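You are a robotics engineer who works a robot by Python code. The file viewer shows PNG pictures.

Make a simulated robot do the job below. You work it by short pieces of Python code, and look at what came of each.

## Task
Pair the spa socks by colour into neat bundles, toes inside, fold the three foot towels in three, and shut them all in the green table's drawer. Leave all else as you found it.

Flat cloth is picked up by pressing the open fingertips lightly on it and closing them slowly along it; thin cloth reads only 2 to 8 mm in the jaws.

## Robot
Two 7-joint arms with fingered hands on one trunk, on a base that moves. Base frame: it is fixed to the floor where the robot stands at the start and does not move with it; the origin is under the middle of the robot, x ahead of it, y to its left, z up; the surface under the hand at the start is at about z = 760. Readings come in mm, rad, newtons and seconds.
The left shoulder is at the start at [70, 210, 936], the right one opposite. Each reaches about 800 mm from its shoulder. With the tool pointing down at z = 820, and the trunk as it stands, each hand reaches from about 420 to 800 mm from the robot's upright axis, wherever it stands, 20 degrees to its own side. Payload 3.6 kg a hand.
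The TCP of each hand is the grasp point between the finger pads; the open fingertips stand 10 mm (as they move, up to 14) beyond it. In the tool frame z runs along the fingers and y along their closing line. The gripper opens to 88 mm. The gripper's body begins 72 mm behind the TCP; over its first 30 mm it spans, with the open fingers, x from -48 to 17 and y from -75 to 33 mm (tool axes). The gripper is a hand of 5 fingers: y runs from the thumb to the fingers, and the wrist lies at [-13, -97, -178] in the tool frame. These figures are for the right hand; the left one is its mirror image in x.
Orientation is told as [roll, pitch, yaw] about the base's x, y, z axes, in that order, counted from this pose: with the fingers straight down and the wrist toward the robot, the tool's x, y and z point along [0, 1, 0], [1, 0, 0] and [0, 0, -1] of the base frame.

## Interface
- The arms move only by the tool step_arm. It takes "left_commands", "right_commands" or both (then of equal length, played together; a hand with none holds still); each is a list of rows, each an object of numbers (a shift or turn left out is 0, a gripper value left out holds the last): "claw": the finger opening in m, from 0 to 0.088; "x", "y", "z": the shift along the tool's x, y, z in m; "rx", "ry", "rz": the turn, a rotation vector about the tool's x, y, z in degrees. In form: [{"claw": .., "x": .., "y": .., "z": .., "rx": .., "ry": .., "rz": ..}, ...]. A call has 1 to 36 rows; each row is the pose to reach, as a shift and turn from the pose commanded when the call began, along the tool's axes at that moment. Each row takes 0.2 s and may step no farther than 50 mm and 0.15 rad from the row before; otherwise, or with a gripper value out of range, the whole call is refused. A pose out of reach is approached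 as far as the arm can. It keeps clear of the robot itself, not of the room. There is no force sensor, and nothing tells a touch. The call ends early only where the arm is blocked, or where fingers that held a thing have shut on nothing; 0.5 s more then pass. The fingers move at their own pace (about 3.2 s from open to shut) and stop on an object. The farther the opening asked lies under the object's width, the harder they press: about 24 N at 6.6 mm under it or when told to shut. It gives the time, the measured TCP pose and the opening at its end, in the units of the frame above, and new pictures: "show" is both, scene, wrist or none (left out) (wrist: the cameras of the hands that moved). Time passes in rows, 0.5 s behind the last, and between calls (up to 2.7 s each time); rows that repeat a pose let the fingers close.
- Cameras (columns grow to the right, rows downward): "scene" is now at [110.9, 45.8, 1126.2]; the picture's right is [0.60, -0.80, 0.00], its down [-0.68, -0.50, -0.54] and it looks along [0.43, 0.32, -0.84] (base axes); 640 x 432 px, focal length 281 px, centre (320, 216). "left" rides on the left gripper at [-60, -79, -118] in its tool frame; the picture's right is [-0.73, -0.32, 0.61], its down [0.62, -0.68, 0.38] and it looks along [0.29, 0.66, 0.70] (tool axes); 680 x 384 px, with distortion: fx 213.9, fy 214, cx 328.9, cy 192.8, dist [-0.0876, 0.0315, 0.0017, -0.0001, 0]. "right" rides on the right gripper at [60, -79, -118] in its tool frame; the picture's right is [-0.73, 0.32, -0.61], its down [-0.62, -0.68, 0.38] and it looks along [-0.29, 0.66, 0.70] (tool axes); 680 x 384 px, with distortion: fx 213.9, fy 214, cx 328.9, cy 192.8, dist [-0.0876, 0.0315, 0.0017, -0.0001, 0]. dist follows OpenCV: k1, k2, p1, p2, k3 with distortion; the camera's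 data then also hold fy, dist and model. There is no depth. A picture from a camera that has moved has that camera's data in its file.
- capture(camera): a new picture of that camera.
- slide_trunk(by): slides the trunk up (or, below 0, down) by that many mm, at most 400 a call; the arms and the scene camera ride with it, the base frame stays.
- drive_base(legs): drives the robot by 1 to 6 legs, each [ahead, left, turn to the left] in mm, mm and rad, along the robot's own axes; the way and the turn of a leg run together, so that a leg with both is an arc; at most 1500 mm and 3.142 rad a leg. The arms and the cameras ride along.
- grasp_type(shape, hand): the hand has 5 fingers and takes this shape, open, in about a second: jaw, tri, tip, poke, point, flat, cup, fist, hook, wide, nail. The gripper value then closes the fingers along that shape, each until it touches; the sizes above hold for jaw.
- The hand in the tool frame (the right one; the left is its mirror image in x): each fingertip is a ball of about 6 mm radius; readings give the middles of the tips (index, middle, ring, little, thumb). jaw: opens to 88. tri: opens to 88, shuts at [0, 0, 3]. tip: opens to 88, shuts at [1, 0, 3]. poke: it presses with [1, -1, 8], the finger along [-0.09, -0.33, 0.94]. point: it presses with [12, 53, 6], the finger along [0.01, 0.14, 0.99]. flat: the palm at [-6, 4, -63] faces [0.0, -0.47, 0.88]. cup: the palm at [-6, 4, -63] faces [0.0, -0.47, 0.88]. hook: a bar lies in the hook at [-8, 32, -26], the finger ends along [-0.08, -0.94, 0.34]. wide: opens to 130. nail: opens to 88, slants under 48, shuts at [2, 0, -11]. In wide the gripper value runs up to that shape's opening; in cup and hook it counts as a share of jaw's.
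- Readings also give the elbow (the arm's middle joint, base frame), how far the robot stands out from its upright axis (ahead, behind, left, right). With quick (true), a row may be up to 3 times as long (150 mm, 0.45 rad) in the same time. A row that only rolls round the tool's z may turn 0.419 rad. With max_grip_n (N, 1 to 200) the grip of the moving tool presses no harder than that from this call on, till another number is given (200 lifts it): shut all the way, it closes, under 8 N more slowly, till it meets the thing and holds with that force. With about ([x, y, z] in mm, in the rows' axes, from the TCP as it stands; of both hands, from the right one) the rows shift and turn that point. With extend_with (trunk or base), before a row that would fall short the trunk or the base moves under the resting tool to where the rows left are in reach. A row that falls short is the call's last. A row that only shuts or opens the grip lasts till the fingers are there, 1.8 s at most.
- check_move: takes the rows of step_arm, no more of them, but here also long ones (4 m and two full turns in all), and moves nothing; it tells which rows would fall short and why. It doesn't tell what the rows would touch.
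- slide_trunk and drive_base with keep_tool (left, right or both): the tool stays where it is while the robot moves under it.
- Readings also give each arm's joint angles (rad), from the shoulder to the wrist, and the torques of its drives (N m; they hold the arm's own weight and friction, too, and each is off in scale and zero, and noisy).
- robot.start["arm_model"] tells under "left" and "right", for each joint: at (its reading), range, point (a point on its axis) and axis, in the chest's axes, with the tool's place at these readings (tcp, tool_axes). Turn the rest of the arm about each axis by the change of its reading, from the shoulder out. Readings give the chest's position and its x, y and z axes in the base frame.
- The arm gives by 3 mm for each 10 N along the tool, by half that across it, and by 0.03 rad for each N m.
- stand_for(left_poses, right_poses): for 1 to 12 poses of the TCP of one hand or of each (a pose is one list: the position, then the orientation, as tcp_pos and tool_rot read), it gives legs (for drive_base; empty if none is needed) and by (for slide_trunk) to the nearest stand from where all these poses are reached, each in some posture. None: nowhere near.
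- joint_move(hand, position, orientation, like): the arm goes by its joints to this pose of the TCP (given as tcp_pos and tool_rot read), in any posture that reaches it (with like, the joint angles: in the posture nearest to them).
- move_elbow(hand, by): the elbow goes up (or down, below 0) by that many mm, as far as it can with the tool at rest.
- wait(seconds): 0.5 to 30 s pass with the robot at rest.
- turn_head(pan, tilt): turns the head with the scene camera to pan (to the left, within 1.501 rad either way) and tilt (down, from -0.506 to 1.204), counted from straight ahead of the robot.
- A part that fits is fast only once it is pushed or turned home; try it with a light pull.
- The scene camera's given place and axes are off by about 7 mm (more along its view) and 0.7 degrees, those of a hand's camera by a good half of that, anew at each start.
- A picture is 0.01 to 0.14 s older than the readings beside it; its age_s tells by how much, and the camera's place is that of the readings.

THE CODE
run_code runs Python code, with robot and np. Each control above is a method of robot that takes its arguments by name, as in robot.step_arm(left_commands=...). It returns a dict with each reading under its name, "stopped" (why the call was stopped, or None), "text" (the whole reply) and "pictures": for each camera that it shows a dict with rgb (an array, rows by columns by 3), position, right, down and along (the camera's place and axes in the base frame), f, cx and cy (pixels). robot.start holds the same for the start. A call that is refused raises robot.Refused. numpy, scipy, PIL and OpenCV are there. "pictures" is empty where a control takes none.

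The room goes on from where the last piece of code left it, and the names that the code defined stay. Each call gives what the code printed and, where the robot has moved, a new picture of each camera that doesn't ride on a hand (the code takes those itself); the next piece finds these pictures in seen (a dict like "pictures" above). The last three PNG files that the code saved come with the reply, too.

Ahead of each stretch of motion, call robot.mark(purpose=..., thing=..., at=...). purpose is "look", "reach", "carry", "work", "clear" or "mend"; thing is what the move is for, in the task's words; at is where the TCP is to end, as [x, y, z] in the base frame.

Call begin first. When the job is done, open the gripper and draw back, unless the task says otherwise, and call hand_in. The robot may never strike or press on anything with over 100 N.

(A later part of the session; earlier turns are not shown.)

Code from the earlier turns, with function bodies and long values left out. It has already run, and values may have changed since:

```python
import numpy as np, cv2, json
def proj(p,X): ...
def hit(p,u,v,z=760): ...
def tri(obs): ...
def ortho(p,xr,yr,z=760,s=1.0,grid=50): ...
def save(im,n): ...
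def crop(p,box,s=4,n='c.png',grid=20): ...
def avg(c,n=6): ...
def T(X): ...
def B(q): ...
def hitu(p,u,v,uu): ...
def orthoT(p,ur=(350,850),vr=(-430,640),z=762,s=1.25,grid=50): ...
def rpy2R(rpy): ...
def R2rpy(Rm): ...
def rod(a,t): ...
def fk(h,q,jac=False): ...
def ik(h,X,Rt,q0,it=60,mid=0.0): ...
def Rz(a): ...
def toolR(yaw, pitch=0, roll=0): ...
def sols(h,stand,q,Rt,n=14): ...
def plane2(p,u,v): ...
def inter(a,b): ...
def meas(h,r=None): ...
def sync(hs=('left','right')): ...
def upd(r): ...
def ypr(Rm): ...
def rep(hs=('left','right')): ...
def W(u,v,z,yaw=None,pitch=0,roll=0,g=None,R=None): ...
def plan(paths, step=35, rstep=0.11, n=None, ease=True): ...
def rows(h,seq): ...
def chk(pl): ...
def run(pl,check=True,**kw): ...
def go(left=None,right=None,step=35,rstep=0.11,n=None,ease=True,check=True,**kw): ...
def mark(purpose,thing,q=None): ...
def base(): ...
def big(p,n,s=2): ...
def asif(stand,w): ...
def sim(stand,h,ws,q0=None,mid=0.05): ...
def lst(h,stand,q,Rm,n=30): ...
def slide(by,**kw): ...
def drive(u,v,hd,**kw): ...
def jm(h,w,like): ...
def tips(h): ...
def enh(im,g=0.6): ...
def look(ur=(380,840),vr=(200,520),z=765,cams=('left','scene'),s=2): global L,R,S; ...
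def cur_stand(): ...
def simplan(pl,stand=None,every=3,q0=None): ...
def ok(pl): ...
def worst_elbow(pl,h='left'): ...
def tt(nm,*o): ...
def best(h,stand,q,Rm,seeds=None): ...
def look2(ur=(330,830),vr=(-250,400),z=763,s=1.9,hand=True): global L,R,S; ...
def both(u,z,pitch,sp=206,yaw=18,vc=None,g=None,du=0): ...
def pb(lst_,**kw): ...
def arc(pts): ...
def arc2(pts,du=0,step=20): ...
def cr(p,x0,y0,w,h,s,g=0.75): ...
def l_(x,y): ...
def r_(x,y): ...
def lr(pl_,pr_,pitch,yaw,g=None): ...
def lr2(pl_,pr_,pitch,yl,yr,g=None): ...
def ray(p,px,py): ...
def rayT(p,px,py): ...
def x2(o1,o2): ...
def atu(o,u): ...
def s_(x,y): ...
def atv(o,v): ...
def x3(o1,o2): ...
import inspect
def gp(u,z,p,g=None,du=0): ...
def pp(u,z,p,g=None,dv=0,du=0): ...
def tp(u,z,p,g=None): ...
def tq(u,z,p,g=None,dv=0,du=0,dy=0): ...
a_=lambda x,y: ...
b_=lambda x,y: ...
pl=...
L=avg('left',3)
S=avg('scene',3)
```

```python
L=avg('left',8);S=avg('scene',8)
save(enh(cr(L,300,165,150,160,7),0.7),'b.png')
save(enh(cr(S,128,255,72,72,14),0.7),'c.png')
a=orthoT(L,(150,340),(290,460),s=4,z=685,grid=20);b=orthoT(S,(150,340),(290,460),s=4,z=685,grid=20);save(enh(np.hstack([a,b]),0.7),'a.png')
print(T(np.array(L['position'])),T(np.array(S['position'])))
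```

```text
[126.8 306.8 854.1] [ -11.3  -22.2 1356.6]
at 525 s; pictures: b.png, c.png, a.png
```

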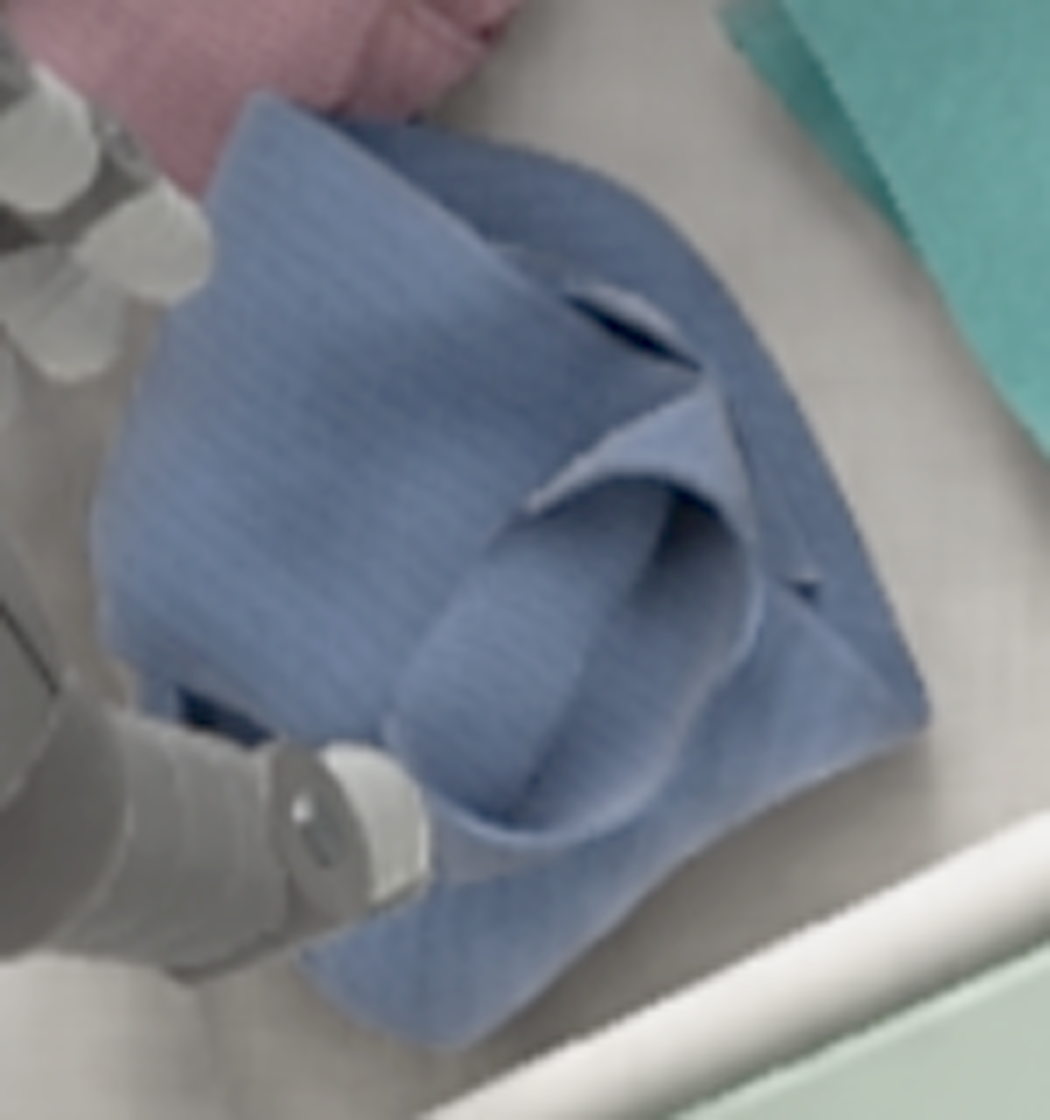

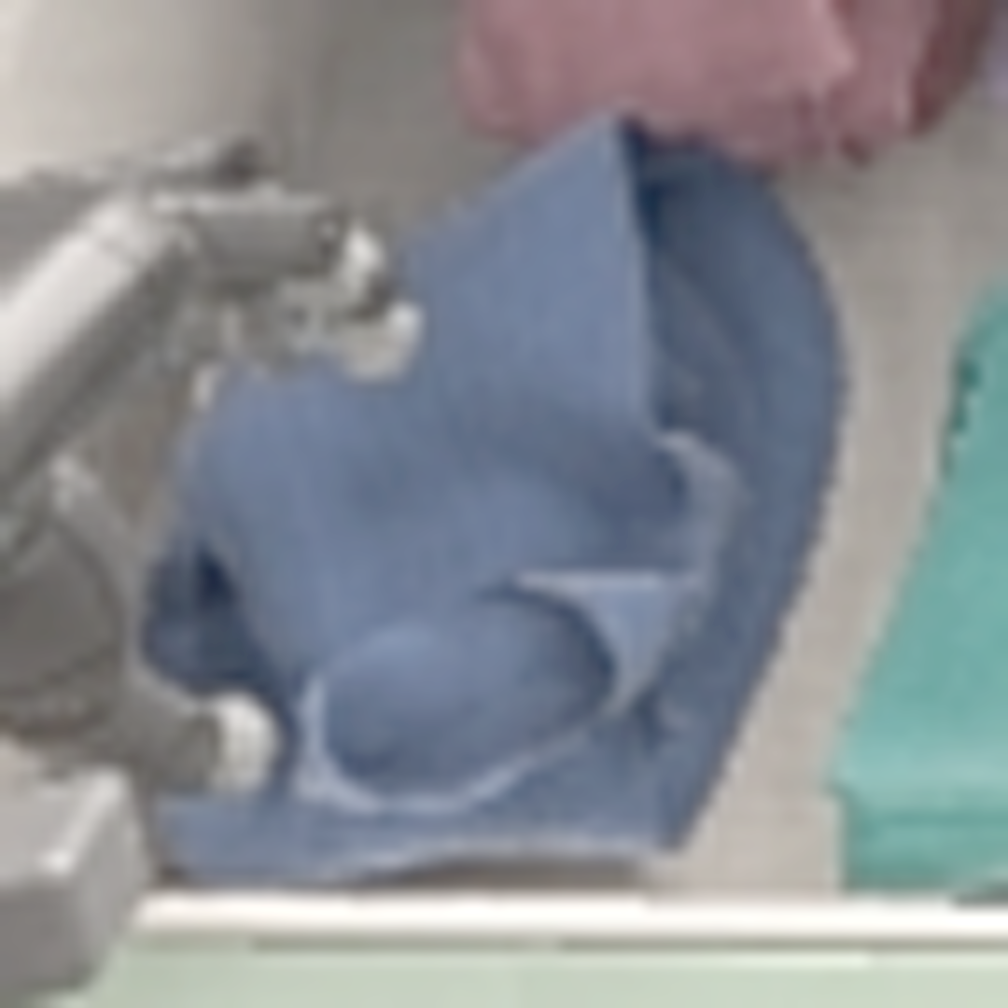

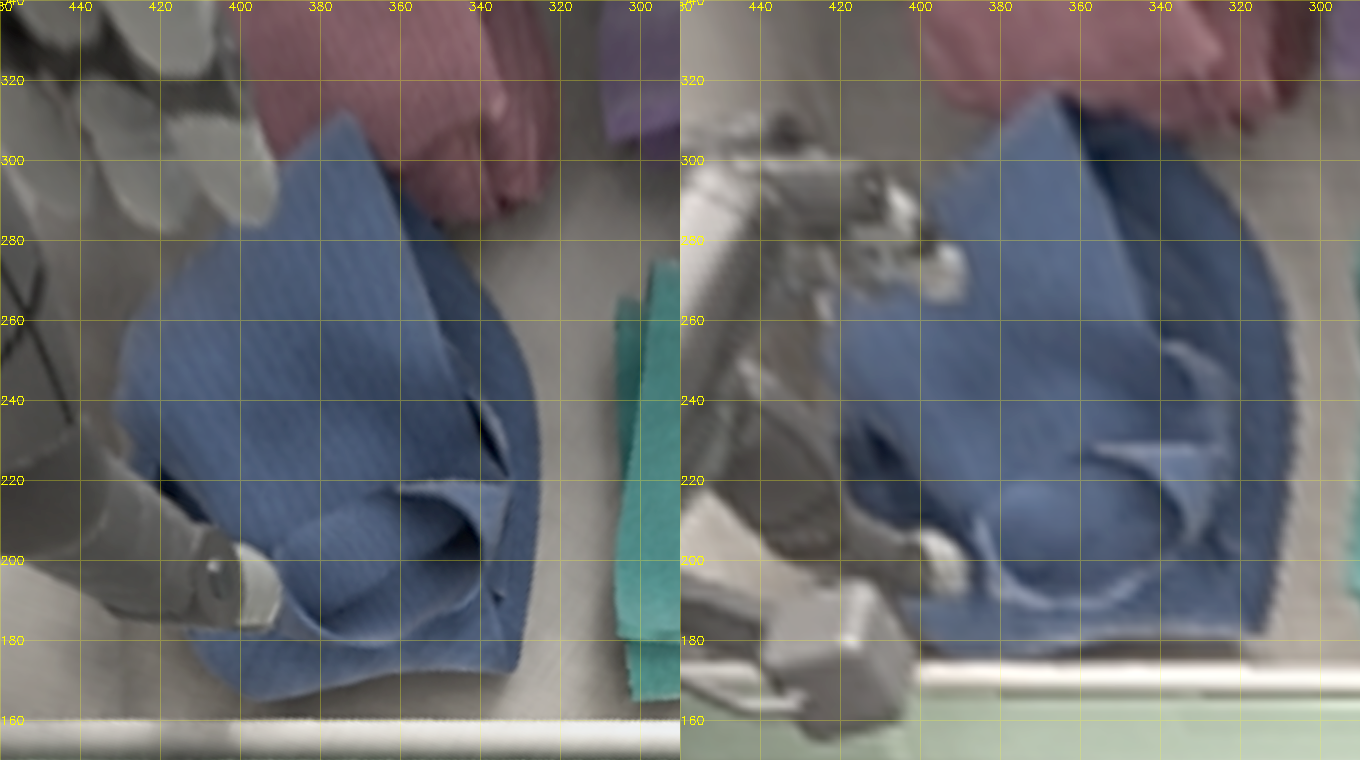

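```python
save(enh(orthoT(S,(60,470),(-290,500),s=1.6,z=665),0.8),'a.png')
save(enh(cv2.resize(L['rgb'],None,fx=1.8,fy=1.8,interpolation=cv2.INTER_CUBIC),0.7),'b.png')
for st in [(-165,-152,0,226),(-165,-152,0,160)]:
    print(st)
    sim(st,'left',[W(190,240,800,3,10),W(100,170,800,0,20),W(55,115,750,0,35),W(62,104,700,0,45),W(93,104,675,0,50),W(200,104,675,0,53),W(300,104,675,0,57),W(378,104,675,0,60),W(300,104,690,0,55)])
```

```text
(-165, -152, 0, 226)
    left [190.0, 240.0, 800.0] err 0.0 elbow [-198.0, 329.0, 1060.0] wrist [63.0, 246.0, 958.0] [-0.97, 1.05, 0.39, 2.21, 0.33, -0.59, 0.83]
    left [100.0, 170.0, 800.0] err 0.0 elbow [-332.0, 195.0, 1019.0] wrist [-52.0, 183.0, 934.0] [-1.12, 0.43, 0.38, 2.42, 0.32, -0.38, 0.26]
    left [55.0, 115.0, 750.0] err 0.0 elbow [-360.0, 63.0, 1004.0] wrist [-126.0, 128.0, 840.0] [-1.12, -0.0, 0.25, 2.17, -0.67, 0.28, 0.83]
    left [62.0, 104.0, 700.0] err 0.0 elbow [-328.0, 39.0, 960.0] wrist [-132.0, 117.0, 757.0] [-0.95, -0.08, 0.26, 1.83, -0.42, 0.62, 0.48]
    left [93.0, 104.0, 675.0] err 0.0 elbow [-297.0, 61.0, 929.0] wrist [-106.0, 117.0, 715.0] [-0.8, -0.01, 0.19, 1.64, -0.22, 0.71, 0.3]
    left [200.0, 104.0, 675.0] err 0.0 elbow [-228.0, 82.0, 885.0] wrist [-0.0, 117.0, 705.0] [-0.54, 0.07, 0.11, 1.53, -0.1, 0.58, 0.2]
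    left [300.0, 104.0, 675.0] err 0.0 elbow [-140.0, 94.0, 860.0] wrist [98.0, 117.0, 691.0] [-0.24, 0.12, 0.04, 1.28, 0.0, 0.59, 0.12]
    left [378.0, 104.0, 675.0] err 0.0 elbow [-54.0, 98.0, 860.0] wrist [176.0, 117.0, 680.0] [0.04, 0.14, -0.04, 0.96, 0.08, 0.69, 0.08]
    left [300.0, 104.0, 690.0] err 0.0 elbow [-152.0, 110.0, 864.0] wrist [99.0, 117.0, 713.0] [-0.28, 0.17, -0.02, 1.41, 0.16, 0.48, 0.01]
(-165, -152, 0, 160)
    left [190.0, 240.0, 800.0] err 0.0 elbow [-217.0, 322.0, 995.0] wrist [63.0, 246.0, 958.0] [-1.02, 0.98, 0.66, 2.35, 0.63, -0.76, 0.6]
    left [100.0, 170.0, 800.0] err 41.7 elbow [-341.0, 176.0, 952.0] wrist [-54.0, 213.0, 907.0] [-1.12, 0.34, 0.61, 2.48, 0.99, -0.46, -0.28]
    left [55.0, 115.0, 750.0] err 0.0 elbow [-350.0, -29.0, 945.0] wrist [-126.0, 128.0, 840.0] [-1.12, -0.33, 0.47, 2.41, 1.71, -0.55, -1.58]
    left [62.0, 104.0, 700.0] err 0.0 elbow [-330.0, -30.0, 916.0] wrist [-132.0, 117.0, 757.0] [-1.0, -0.33, 0.44, 2.11, 2.21, -0.67, -2.17]
    left [93.0, 104.0, 675.0] err 0.0 elbow [-301.0, -25.0, 881.0] wrist [-106.0, 117.0, 715.0] [-0.85, -0.31, 0.45, 1.94, 2.29, -0.73, -2.3]
    left [200.0, 104.0, 675.0] err 0.0 elbow [-238.0, -1.0, 829.0] wrist [-0.0, 117.0, 705.0] [-0.58, -0.23, 0.39, 1.84, 2.2, -0.56, -2.25]
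    left [300.0, 104.0, 675.0] err 0.0 elbow [-152.0, 9.0, 797.0] wrist [98.0, 117.0, 691.0] [-0.27, -0.19, 0.39, 1.62, 2.17, -0.53, -2.28]
    left [378.0, 104.0, 675.0] err 0.0 elbow [-74.0, 13.0, 792.0] wrist [176.0, 117.0, 680.0] [-0.01, -0.19, 0.45, 1.36, 2.17, -0.58, -2.37]
    left [300.0, 104.0, 690.0] err 0.0 elbow [-162.0, 16.0, 798.0] wrist [99.0, 117.0, 713.0] [-0.31, -0.17, 0.35, 1.72, 2.06, -0.44, -2.14]
at 525 s; pictures: a.png, b.png
```

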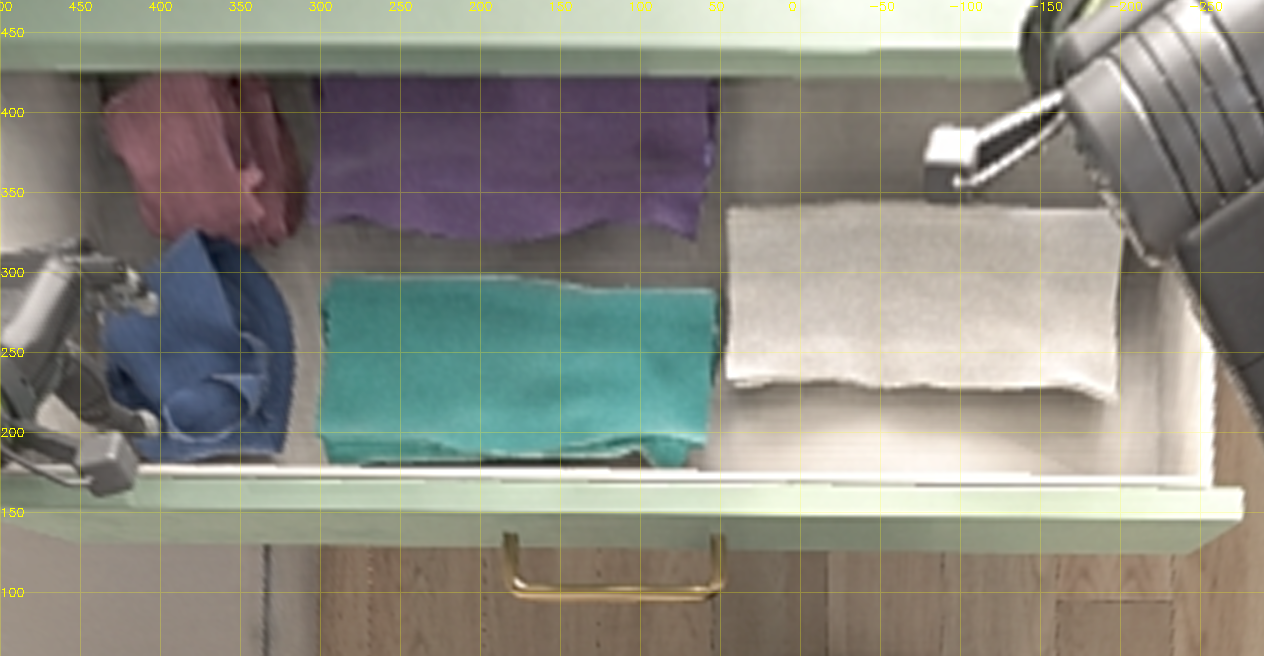

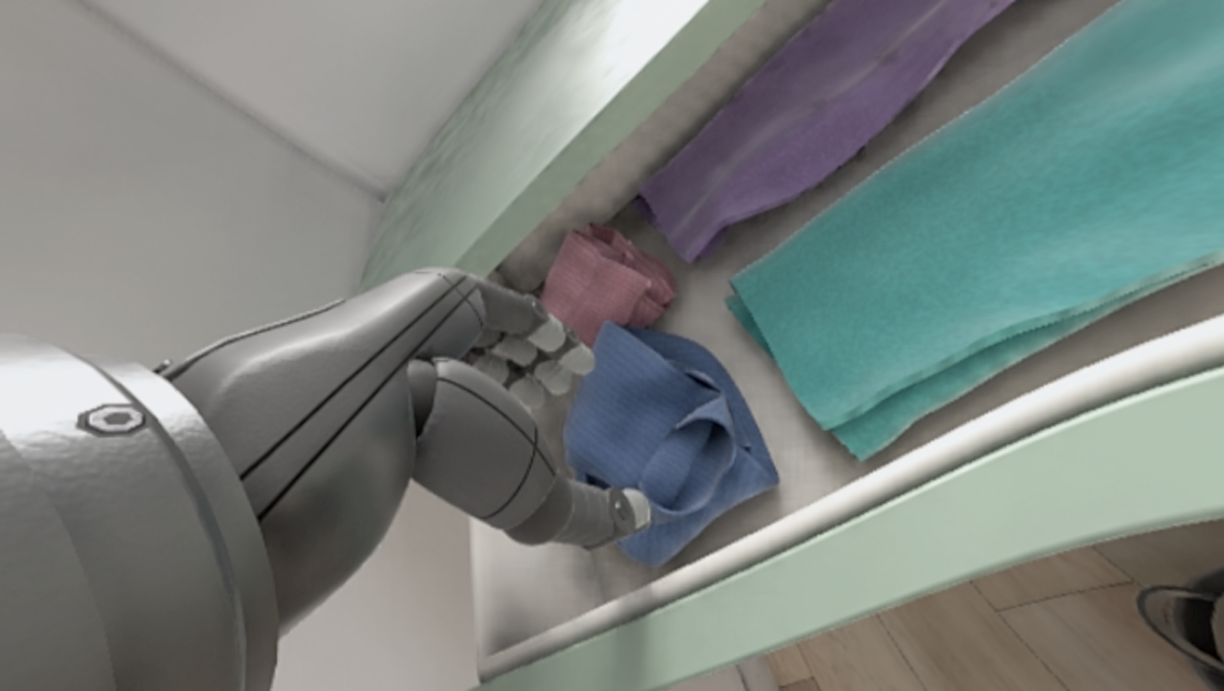

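```python
st=(-165,-152,0,226)
sim(st,'left',[W(186,245,785,3,8),W(120,260,780,0,18),W(70,255,755,0,30),W(55,200,715,0,40),W(58,130,692,0,48),W(66,106,686,0,50)])
mark('reach',"the green table's drawer handle",(66,106,686))
pl=plan({'left':[W(210,374,785,2,8,g=0.04)]},step=20)
print(len(pl['left']),chk(pl),worst_elbow(pl));run(pl)
r=drive(-165,-152,0);print(r.get('stopped'))
rep()
pl=plan({'left':[W(120,255,782,0,18,g=0.036),W(68,245,757,0,30,g=0.032),W(52,195,718,0,41,g=0.03),W(54,130,700,0,49,g=0.03),W(60,108,696,0,50,g=0.03)]},step=30)
print(len(pl['left']),chk(pl));simplan(pl,every=2)
```

```text
left [186.0, 245.0, 785.0] err 0.0 elbow [-192.0, 332.0, 1062.0] wrist [65.0, 251.0, 948.0] [-0.96, 1.08, 0.35, 2.17, 0.35, -0.57, 0.84]
    left [120.0, 260.0, 780.0] err 0.0 elbow [-294.0, 259.0, 1040.0] wrist [-27.0, 273.0, 919.0] [-1.12, 0.67, 0.52, 2.16, 0.72, -0.26, 0.11]
    left [70.0, 255.0, 755.0] err 0.0 elbow [-329.0, 118.0, 970.0] wrist [-103.0, 268.0, 861.0] [-0.96, 0.14, 0.65, 2.02, 1.91, -0.5, -1.47]
    left [55.0, 200.0, 715.0] err 0.0 elbow [-306.0, 29.0, 938.0] wrist [-134.0, 213.0, 789.0] [-0.83, -0.15, 0.66, 1.85, 2.14, -0.75, -1.98]
    left [58.0, 130.0, 692.0] err 0.0 elbow [-286.0, -21.0, 932.0] wrist [-139.0, 143.0, 739.0] [-0.77, -0.31, 0.61, 1.72, 2.28, -0.91, -2.31]
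    left [66.0, 106.0, 686.0] err 0.0 elbow [-281.0, -28.0, 931.0] wrist [-132.0, 119.0, 726.0] [-0.76, -0.33, 0.56, 1.68, 2.33, -0.93, -2.41]
5 every row is in reach 495
None
t 528.0 base [-161.7, -152.7, 1162.2] 0.2
  left [188.8, 245.3, 784.6] [1.8, 7.9, -0.3] err [0.0, 0.0, 0.0] grip 40.0 elbow [-186.4, 335.1, 1070.0]
     q [-1.002, 1.101, 0.379, 2.173, 0.344, -0.548, 0.852] tau [0.74, 5.79, 4.36, 3.06, -0.06, 0.51, 0.01]
  right [309.8, -241.1, 830.6] [7.3, 11.8, -0.2] err [0.0, 0.0, 0.0] grip 70.7 elbow [-27.3, -446.4, 873.0]
     q [0.138, 0.321, -0.56, 2.145, -0.07, -1.332, 0.55] tau [5.86, 2.18, 1.51, 4.54, -0.58, 0.41, 0.02]
12 every row is in reach
    left [179.0, 248.0, 784.0] [2.0, 9.0, -0.0] e0 elb [-201.0, 330.0, 1070.0] wr [54.0, 258.0, 944.0] [-1.04, 1.06, 0.4, 2.17, 0.33, -0.49, 0.83]
    left [130.0, 255.0, 783.0] [0.0, 16.0, -0.0] e0 elb [-280.0, 271.0, 1045.0] wr [-13.0, 267.0, 926.0] [-1.12, 0.73, 0.5, 2.19, 0.55, -0.3, 0.33]
    left [75.0, 251.0, 764.0] [0.0, 27.0, 0.0] e0 elb [-336.0, 152.0, 998.0] wr [-93.0, 264.0, 878.0] [-1.06, 0.27, 0.58, 2.09, 1.86, -0.35, -1.33]
    left [58.0, 215.0, 730.0] [-0.0, 37.0, -0.0] e0 elb [-315.0, 48.0, 948.0] wr [-127.0, 227.0, 814.0] [-0.88, -0.08, 0.66, 1.92, 2.09, -0.68, -1.85]
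    left [50.0, 165.0, 708.0] [0.0, 45.0, 0.0] e0 elb [-293.0, -8.0, 937.0] wr [-144.0, 178.0, 766.0] [-0.8, -0.27, 0.68, 1.8, 2.2, -0.88, -2.14]
    left [57.0, 117.0, 698.0] [-0.0, 50.0, 0.0] e0 elb [-278.0, -39.0, 935.0] wr [-141.0, 130.0, 739.0] [-0.76, -0.37, 0.64, 1.73, 2.25, -0.98, -2.32]
    left [60.0, 108.0, 696.0] [0.0, 50.0, -0.0] e0 elb [-279.0, -40.0, 936.0] wr [-139.0, 121.0, 736.0] [-0.77, -0.37, 0.6, 1.72, 2.27, -0.96, -2.36]
at 528 s; pictures: scene
```

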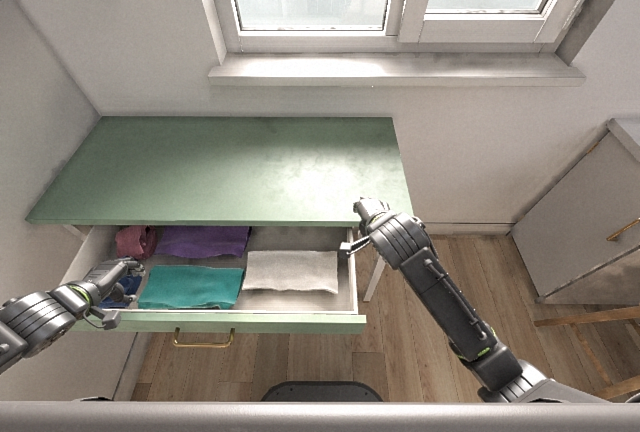

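```python
for ys in [(14,24,18,6),(22,36,26,8),(10,30,25,8)]:
    pl=plan({'left':[W(122,240,782,ys[0],18,g=0.036),W(68,215,757,ys[1],30,g=0.032),W(52,170,720,ys[2],41,g=0.03),W(54,125,702,ys[3],48,g=0.03),W(60,108,698,0,50,g=0.03)]},step=30)
    print(ys,len(pl['left']),chk(pl));simplan(pl,every=2)
```

```text
(14, 24, 18, 6) 13 every row is in reach
    left [180.0, 246.0, 785.0] [3.0, 9.0, -0.0] e0 elb [-202.0, 327.0, 1062.0] wr [55.0, 251.0, 945.0] [-1.0, 1.04, 0.38, 2.18, 0.3, -0.54, 0.85]
    left [137.0, 243.0, 783.0] [11.0, 16.0, 0.0] e0 elb [-277.0, 264.0, 1028.0] wr [-4.0, 228.0, 928.0] [-1.05, 0.71, 0.4, 2.28, 0.06, -0.52, 0.84]
    left [90.0, 232.0, 773.0] [19.0, 24.0, 0.0] e0 elb [-337.0, 153.0, 1000.0] wr [-65.0, 191.0, 897.0] [-1.07, 0.29, 0.38, 2.29, -0.23, -0.33, 0.81]
    left [64.0, 203.0, 747.0] [22.0, 33.0, -0.0] e0 elb [-339.0, 32.0, 978.0] wr [-106.0, 147.0, 843.0] [-1.02, -0.11, 0.39, 2.16, -0.46, 0.05, 0.75]
    left [50.0, 162.0, 716.0] [16.0, 42.0, -0.0] e0 elb [-319.0, -16.0, 966.0] wr [-137.0, 122.0, 782.0] [-0.94, -0.28, 0.44, 1.93, -0.51, 0.5, 0.62]
    left [54.0, 125.0, 702.0] [6.0, 48.0, -0.0] e0 elb [-312.0, -4.0, 954.0] wr [-143.0, 117.0, 749.0] [-0.9, -0.24, 0.41, 1.78, -0.53, 0.74, 0.57]
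    left [60.0, 108.0, 698.0] [-0.0, 50.0, 0.0] e0 elb [-310.0, 11.0, 948.0] wr [-139.0, 121.0, 738.0] [-0.88, -0.18, 0.38, 1.73, -0.54, 0.81, 0.57]
(22, 36, 26, 8) 16 every row is in reach
    left [183.0, 246.0, 785.0] [4.0, 9.0, -0.0] e0 elb [-198.0, 328.0, 1062.0] wr [59.0, 251.0, 945.0] [-0.99, 1.06, 0.37, 2.18, 0.31, -0.56, 0.86]
    left [152.0, 245.0, 784.0] [13.0, 13.0, 0.0] e0 elb [-256.0, 278.0, 1024.0] wr [17.0, 227.0, 934.0] [-0.99, 0.77, 0.37, 2.27, 0.09, -0.62, 0.88]
    left [118.0, 239.0, 782.0] [23.0, 19.0, 0.0] e0 elb [-308.0, 196.0, 991.0] wr [-25.0, 192.0, 918.0] [-1.0, 0.44, 0.35, 2.34, -0.18, -0.61, 0.9]
    left [78.0, 226.0, 766.0] [32.0, 27.0, 0.0] e0 elb [-336.0, 69.0, 973.0] wr [-69.0, 148.0, 882.0] [-1.0, 0.01, 0.35, 2.31, -0.53, -0.37, 0.93]
    left [61.0, 195.0, 740.0] [32.0, 35.0, -0.0] e0 elb [-309.0, -44.0, 966.0] wr [-100.0, 112.0, 831.0] [-0.92, -0.37, 0.45, 2.15, -0.67, 0.09, 0.82]
    left [50.0, 162.0, 716.0] [23.0, 42.0, -0.0] e0 elb [-315.0, -32.0, 968.0] wr [-131.0, 99.0, 782.0] [-0.94, -0.33, 0.4, 1.95, -0.3, 0.44, 0.4]
    left [52.0, 134.0, 705.0] [12.0, 46.0, -0.0] e0 elb [-321.0, -0.0, 962.0] wr [-142.0, 106.0, 757.0] [-0.94, -0.22, 0.35, 1.83, -0.33, 0.63, 0.41]
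    left [58.0, 112.0, 699.0] [2.0, 50.0, -0.0] e0 elb [-320.0, 30.0, 955.0] wr [-140.0, 118.0, 741.0] [-0.92, -0.11, 0.29, 1.75, -0.36, 0.75, 0.43]
    left [60.0, 108.0, 698.0] [0.0, 50.0, -0.0] e0 elb [-319.0, 37.0, 953.0] wr [-139.0, 121.0, 738.0] [-0.91, -0.09, 0.28, 1.73, -0.37, 0.77, 0.43]
(10, 30, 25, 8) 15 every row is in reach
    left [177.0, 245.0, 784.0] [3.0, 9.0, -0.0] e0 elb [-205.0, 326.0, 1063.0] wr [52.0, 252.0, 944.0] [-1.02, 1.04, 0.38, 2.18, 0.3, -0.53, 0.85]
    left [128.0, 242.0, 782.0] [9.0, 17.0, 0.0] e0 elb [-286.0, 260.0, 1034.0] wr [-16.0, 232.0, 925.0] [-1.09, 0.69, 0.42, 2.27, 0.06, -0.44, 0.81]
    left [94.0, 233.0, 776.0] [18.0, 23.0, 1.0] e0 elb [-334.0, 161.0, 1001.0] wr [-61.0, 194.0, 901.0] [-1.07, 0.31, 0.39, 2.3, -0.18, -0.35, 0.78]
    left [70.0, 219.0, 760.0] [28.0, 29.0, 0.0] e0 elb [-338.0, 43.0, 975.0] wr [-86.0, 149.0, 869.0] [-1.0, -0.08, 0.39, 2.26, -0.39, -0.19, 0.73]
    left [55.0, 180.0, 727.0] [26.0, 38.0, -0.0] e0 elb [-309.0, -43.0, 966.0] wr [-118.0, 109.0, 806.0] [-0.92, -0.37, 0.46, 2.05, -0.53, 0.29, 0.64]
    left [50.0, 148.0, 710.0] [17.0, 44.0, -0.0] e0 elb [-311.0, -32.0, 963.0] wr [-139.0, 103.0, 769.0] [-0.92, -0.33, 0.43, 1.88, -0.46, 0.57, 0.53]
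    left [55.0, 121.0, 701.0] [6.0, 48.0, -0.0] e0 elb [-313.0, -3.0, 954.0] wr [-143.0, 112.0, 746.0] [-0.9, -0.23, 0.39, 1.77, -0.49, 0.74, 0.53]
    left [60.0, 108.0, 698.0] [0.0, 50.0, -0.0] e0 elb [-312.0, 16.0, 949.0] wr [-139.0, 121.0, 738.0] [-0.89, -0.16, 0.36, 1.73, -0.51, 0.8, 0.54]
at 528 s; pictures: scene
```

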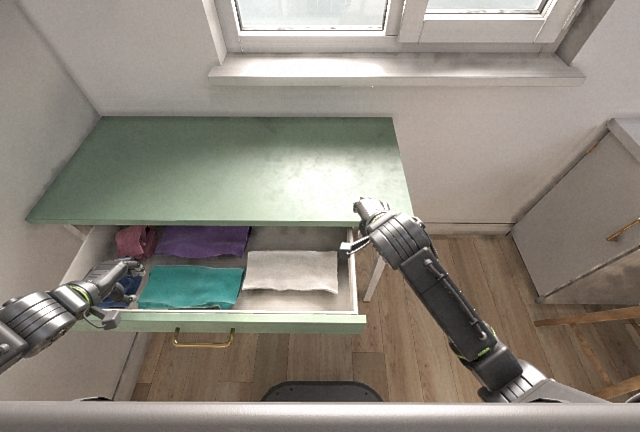

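```python
pl=plan({'left':[W(124,240,782,14,18,g=0.036),W(72,213,757,24,30,g=0.032),W(58,168,722,18,41,g=0.03),W(60,125,706,6,48,g=0.03),W(65,106,699,0,50,g=0.03)]},step=30)
print(len(pl['left']),chk(pl));run(pl)
L=avg('left',3);S=avg('scene',3);big(L,'a.png');save(enh(cr(S,120,290,200,115,6),0.8),'b.png')
rep(['left']);print(tips('left'))
```

```text
13 every row is in reach
t 533.0 base [-161.6, -152.8, 1162.2] 0.2
  left [64.5, 104.3, 700.2] [-0.2, 49.9, 0.4] err [-0.5, -1.7, 1.2] grip 31.1 elbow [-296.3, 190.0, 973.0]
     q [-0.925, 0.471, -0.243, 1.752, 0.714, 0.855, -0.405] tau [-4.2, 3.11, 0.7, 3.5, -0.17, 0.76, 0.07]
[[ 80.7  99.8 714.3]
 [ 79.9 113.5 715.2]
 [ 77.7 127.2 716.1]
 [ 70.9 139.8 724.8]
 [ 53.2 104.1 681.8]]
at 533 s; pictures: scene, a.png, b.png
```

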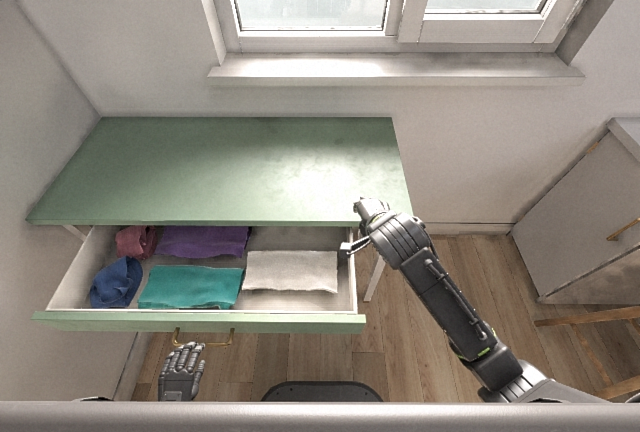

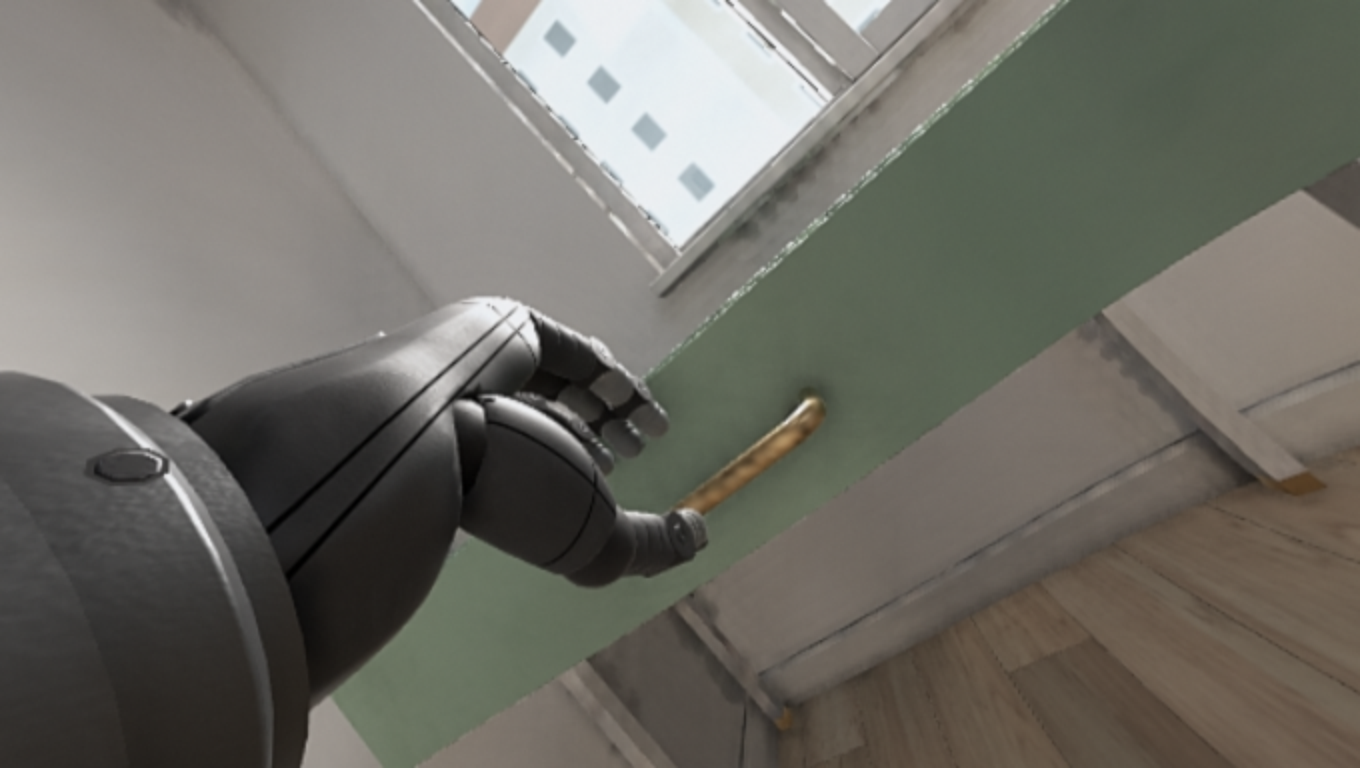

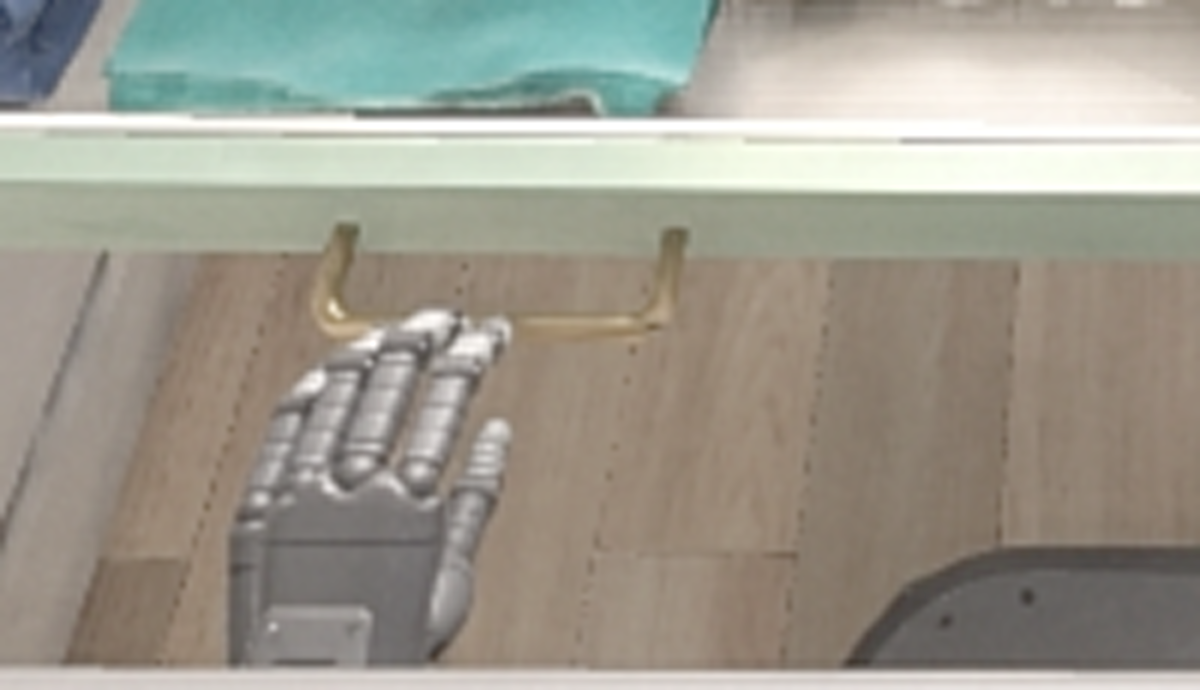

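```python
print(x2((L,375,231.5),(S,215,344.7)))
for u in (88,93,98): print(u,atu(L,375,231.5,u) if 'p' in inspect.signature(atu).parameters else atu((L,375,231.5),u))
pl=plan({'left':[W(93,104,675,0,54,g=0.028),W(200,104,675,0,56),W(378,104,675,0,60)]},step=15)
print(chk(pl))
```

```text
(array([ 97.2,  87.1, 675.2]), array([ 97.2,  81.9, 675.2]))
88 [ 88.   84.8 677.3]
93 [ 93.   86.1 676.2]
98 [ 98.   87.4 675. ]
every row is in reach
at 533 s; pictures: scene
```

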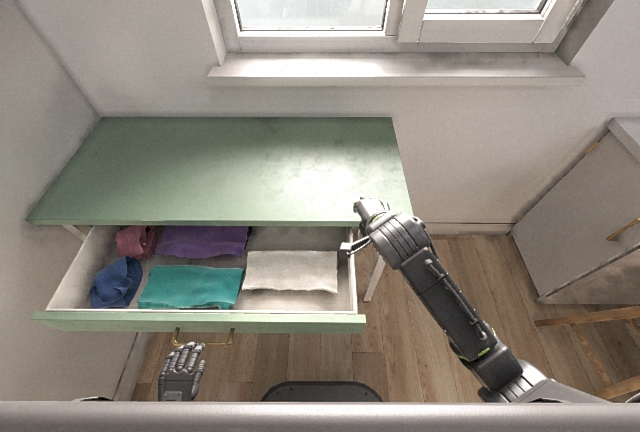

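```python
mark('reach',"the green table's drawer handle",(95,104,675))
pl=plan({'left':[W(80,105,685,0,54,g=0.028),W(95,104,675,0,58,g=0.024)]},step=11)
print(len(pl['left']),chk(pl));run(pl)
pl=plan({'left':[W(95,104,675,0,58,g=0.0)]},n=1,ease=False);run(pl)
rep(['left']);print(tips('left'))
L=avg('left',2);big(L,'a.png')
```

```text
6 every row is in reach
t 536.9 base [-161.6, -152.8, 1162.1] 0.2
  left [96.2, 102.5, 674.2] [-0.8, 58.1, 1.2] err [1.2, -1.5, -0.8] grip 0.7 elbow [-257.2, 174.8, 930.0]
     q [-0.714, 0.424, -0.319, 1.487, 0.621, 1.038, -0.309] tau [-3.98, 2.59, 0.55, 3.51, -0.04, 1.12, 0.27]
[[101.4  98.3 675.9]
 [ 99.4 111.7 675.6]
 [ 99.2 124.9 681.5]
 [ 91.  138.5 685.1]
 [ 94.2 103.6 669. ]]
at 537 s; pictures: scene, a.png
```

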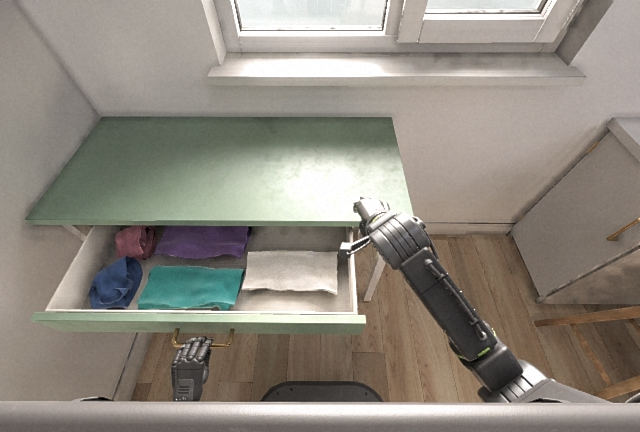

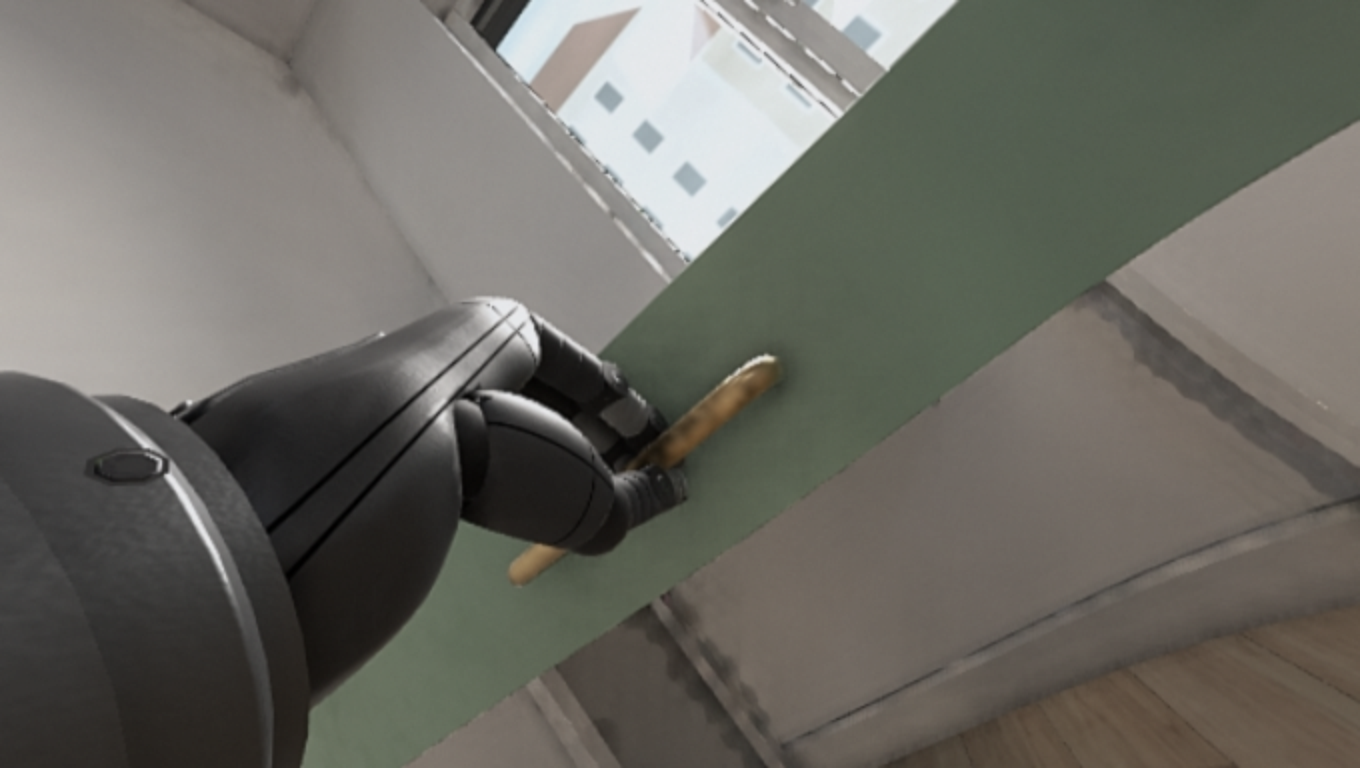

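```python
mark('work',"the green table's drawer",(382,104,675))
pl=plan({'left':[W(345,104,675,0,58)]},step=13)
print(len(pl['left']),chk(pl));run(pl)
rep(['left']);print(tips('left'))
L1=L;L=avg('left',3);big(L,'a.png');S=avg('scene',3);save(enh(cr(S,40,190,400,130,3),0.8),'b.png')
```

```text
22 every row is in reach
t 541.9 base [-161.6, -152.8, 1161.7] 0.2
  left [344.8, 101.2, 674.1] [-1.0, 58.3, 1.0] err [-0.2, -2.8, -0.9] grip 0.4 elbow [-84.6, 149.7, 868.0]
     q [-0.068, 0.342, -0.36, 1.152, 0.661, 0.7, -0.269] tau [8.33, 5.8, 4.69, 7.78, 0.42, 2.41, 0.2]
[[345.8  97.7 674. ]
 [344.3 110.5 672.7]
 [344.4 124.8 676.5]
 [337.8 137.8 682.8]
 [343.  101.5 668.5]]
at 542 s; pictures: scene, a.png, b.png
```

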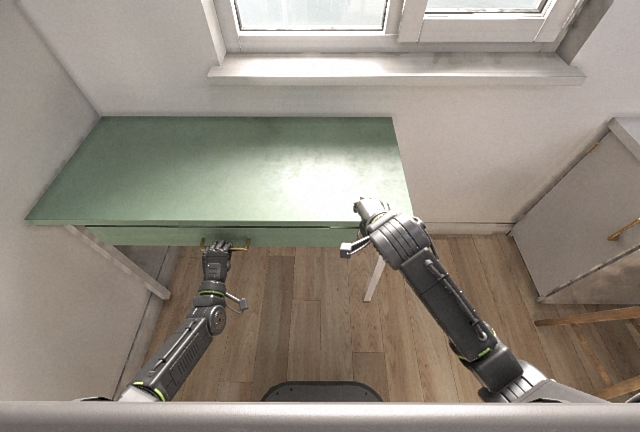

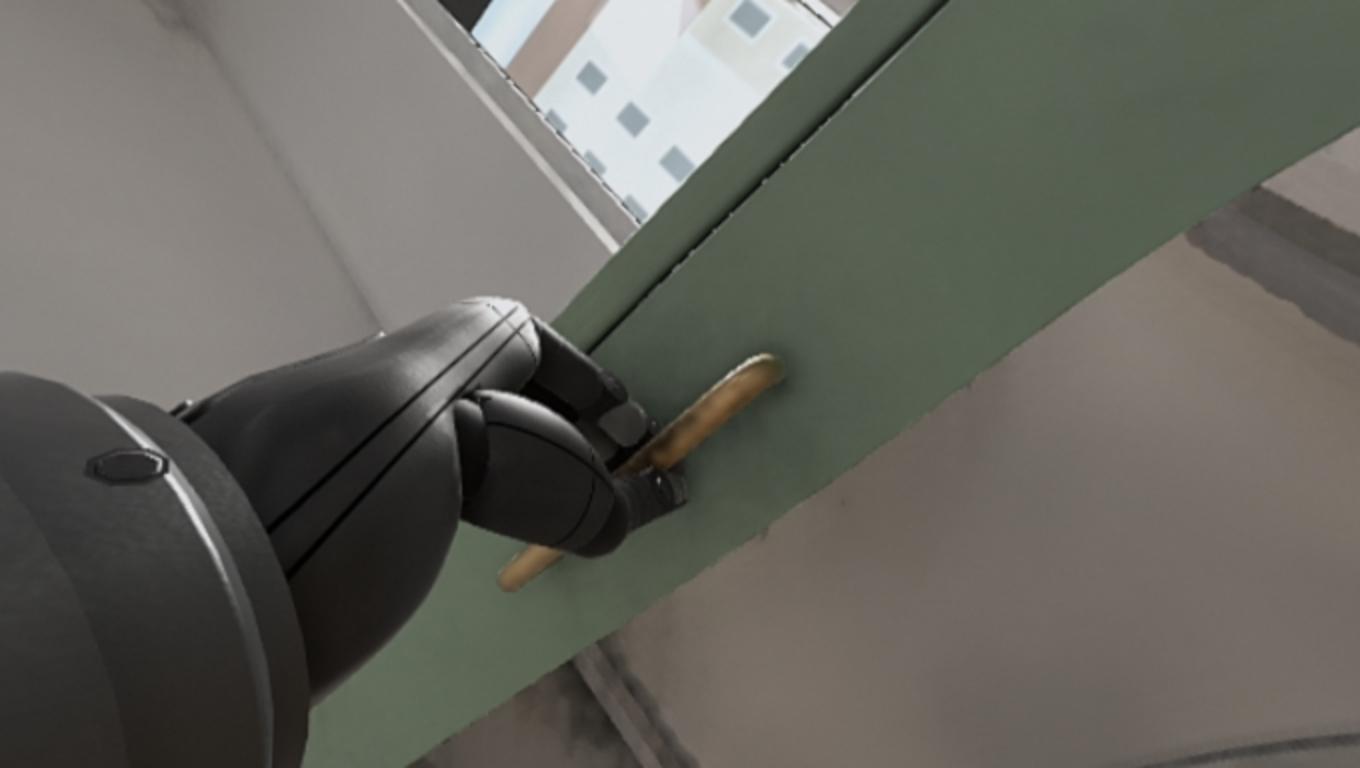

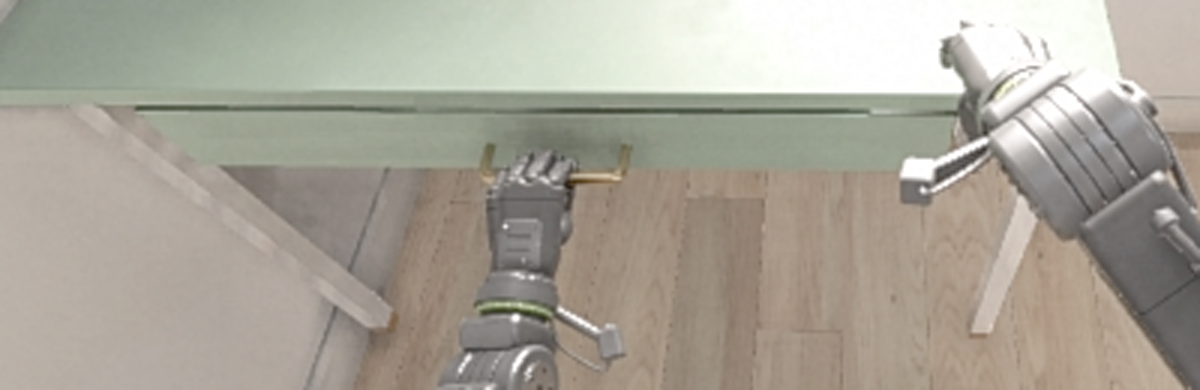

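```python
pl=plan({'left':[W(384,103,675,0,59)]},step=7)
print(len(pl['left']),chk(pl));run(pl)
rep(['left']);print(tips('left'))
L1=L;L=avg('left',3);big(L,'a.png');S=avg('scene',3);save(enh(cr(S,40,190,400,130,3),0.8),'b.png')
```

```text
8 every row is in reach
t 544.0 base [-161.6, -152.8, 1161.7] 0.2
  left [384.6, 100.5, 674.7] [-1.2, 59.0, 1.1] err [0.6, -2.5, -0.3] grip 0.0 elbow [-44.2, 140.5, 869.0]
     q [0.073, 0.316, -0.396, 0.997, 0.635, 0.717, -0.216] tau [9.4, 3.7, 3.72, 7.66, 0.33, 2.3, 0.28]
[[385.2  96.8 673.1]
 [384.1 109.8 673.3]
 [384.2 124.2 677.1]
 [378.  136.9 683.2]
 [383.5 101.4 667.6]]
at 544 s; pictures: scene, a.png, b.png
```

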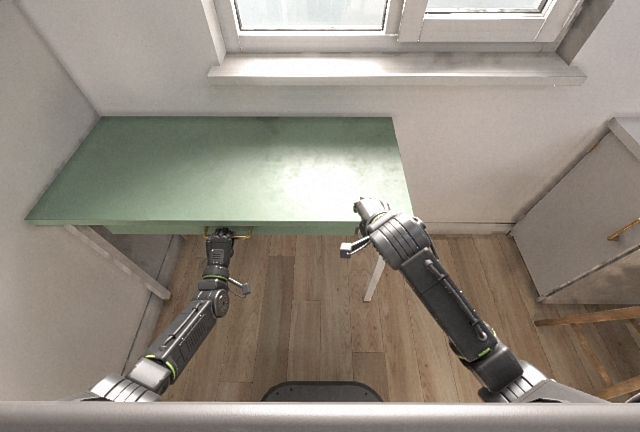

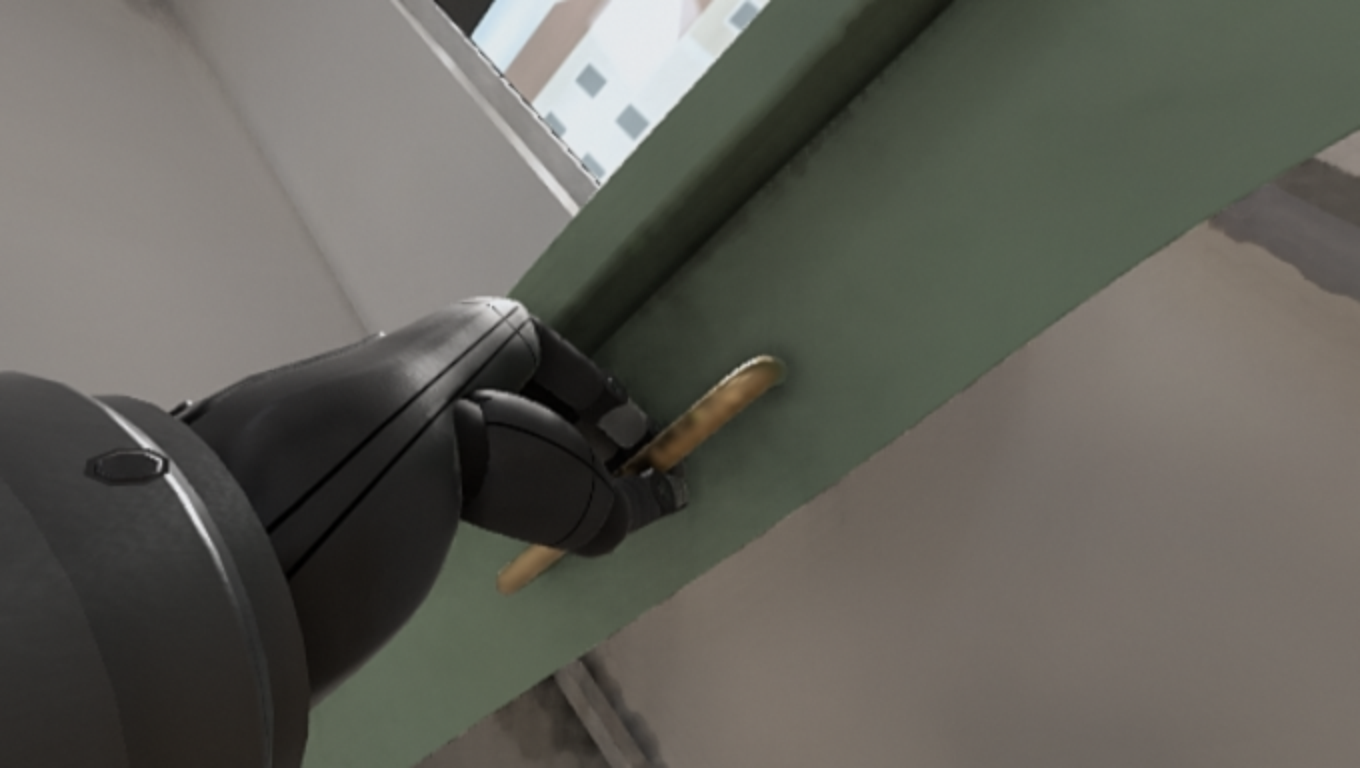

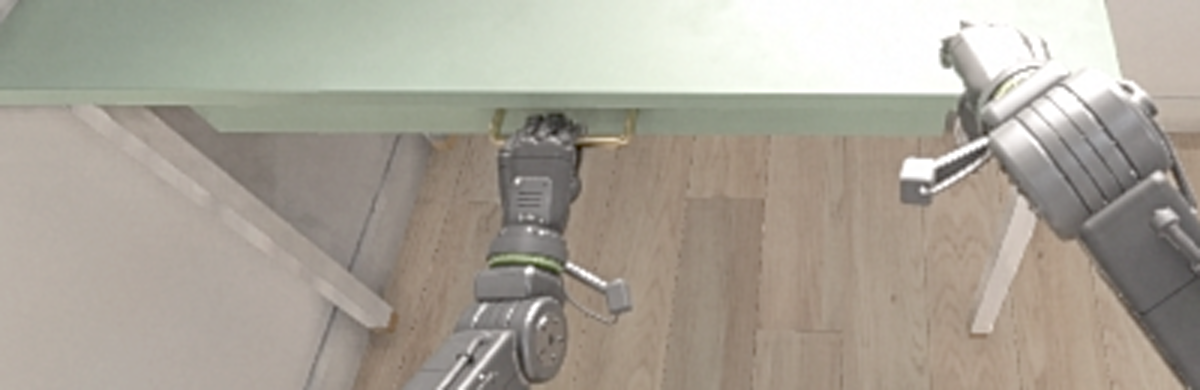

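```python
S1=S
pl=plan({'left':[W(391,103,675,0,59)]},n=3,ease=False)
print(len(pl['left']),chk(pl));run(pl)
rep(['left']);print(tips('left'))
L1=L;L=avg('left',3);S=avg('scene',3)
save(np.vstack([enh(cr(L1,230,150,200,160,4),0.7),enh(cr(L,230,150,200,160,4),0.7)]),'a.png')
save(np.vstack([enh(cr(S1,170,210,150,50,7),0.8),enh(cr(S,170,210,150,50,7),0.8)]),'b.png')
```

```text
3 every row is in reach
t 544.9 base [-161.6, -152.8, 1161.7] 0.2
  left [390.5, 100.6, 674.6] [-1.0, 59.0, 1.0] err [-0.5, -2.4, -0.4] grip 0.0 elbow [-38.2, 139.2, 870.0]
     q [0.094, 0.309, -0.4, 0.97, 0.632, 0.719, -0.209] tau [10.41, 3.57, 3.41, 6.86, 0.29, 2.05, 0.31]
[[391.1  96.9 673. ]
 [390.  109.9 673.2]
 [390.1 124.3 677. ]
 [383.8 136.9 683.1]
 [389.4 101.5 667.5]]
at 545 s; pictures: scene, a.png, b.png
```

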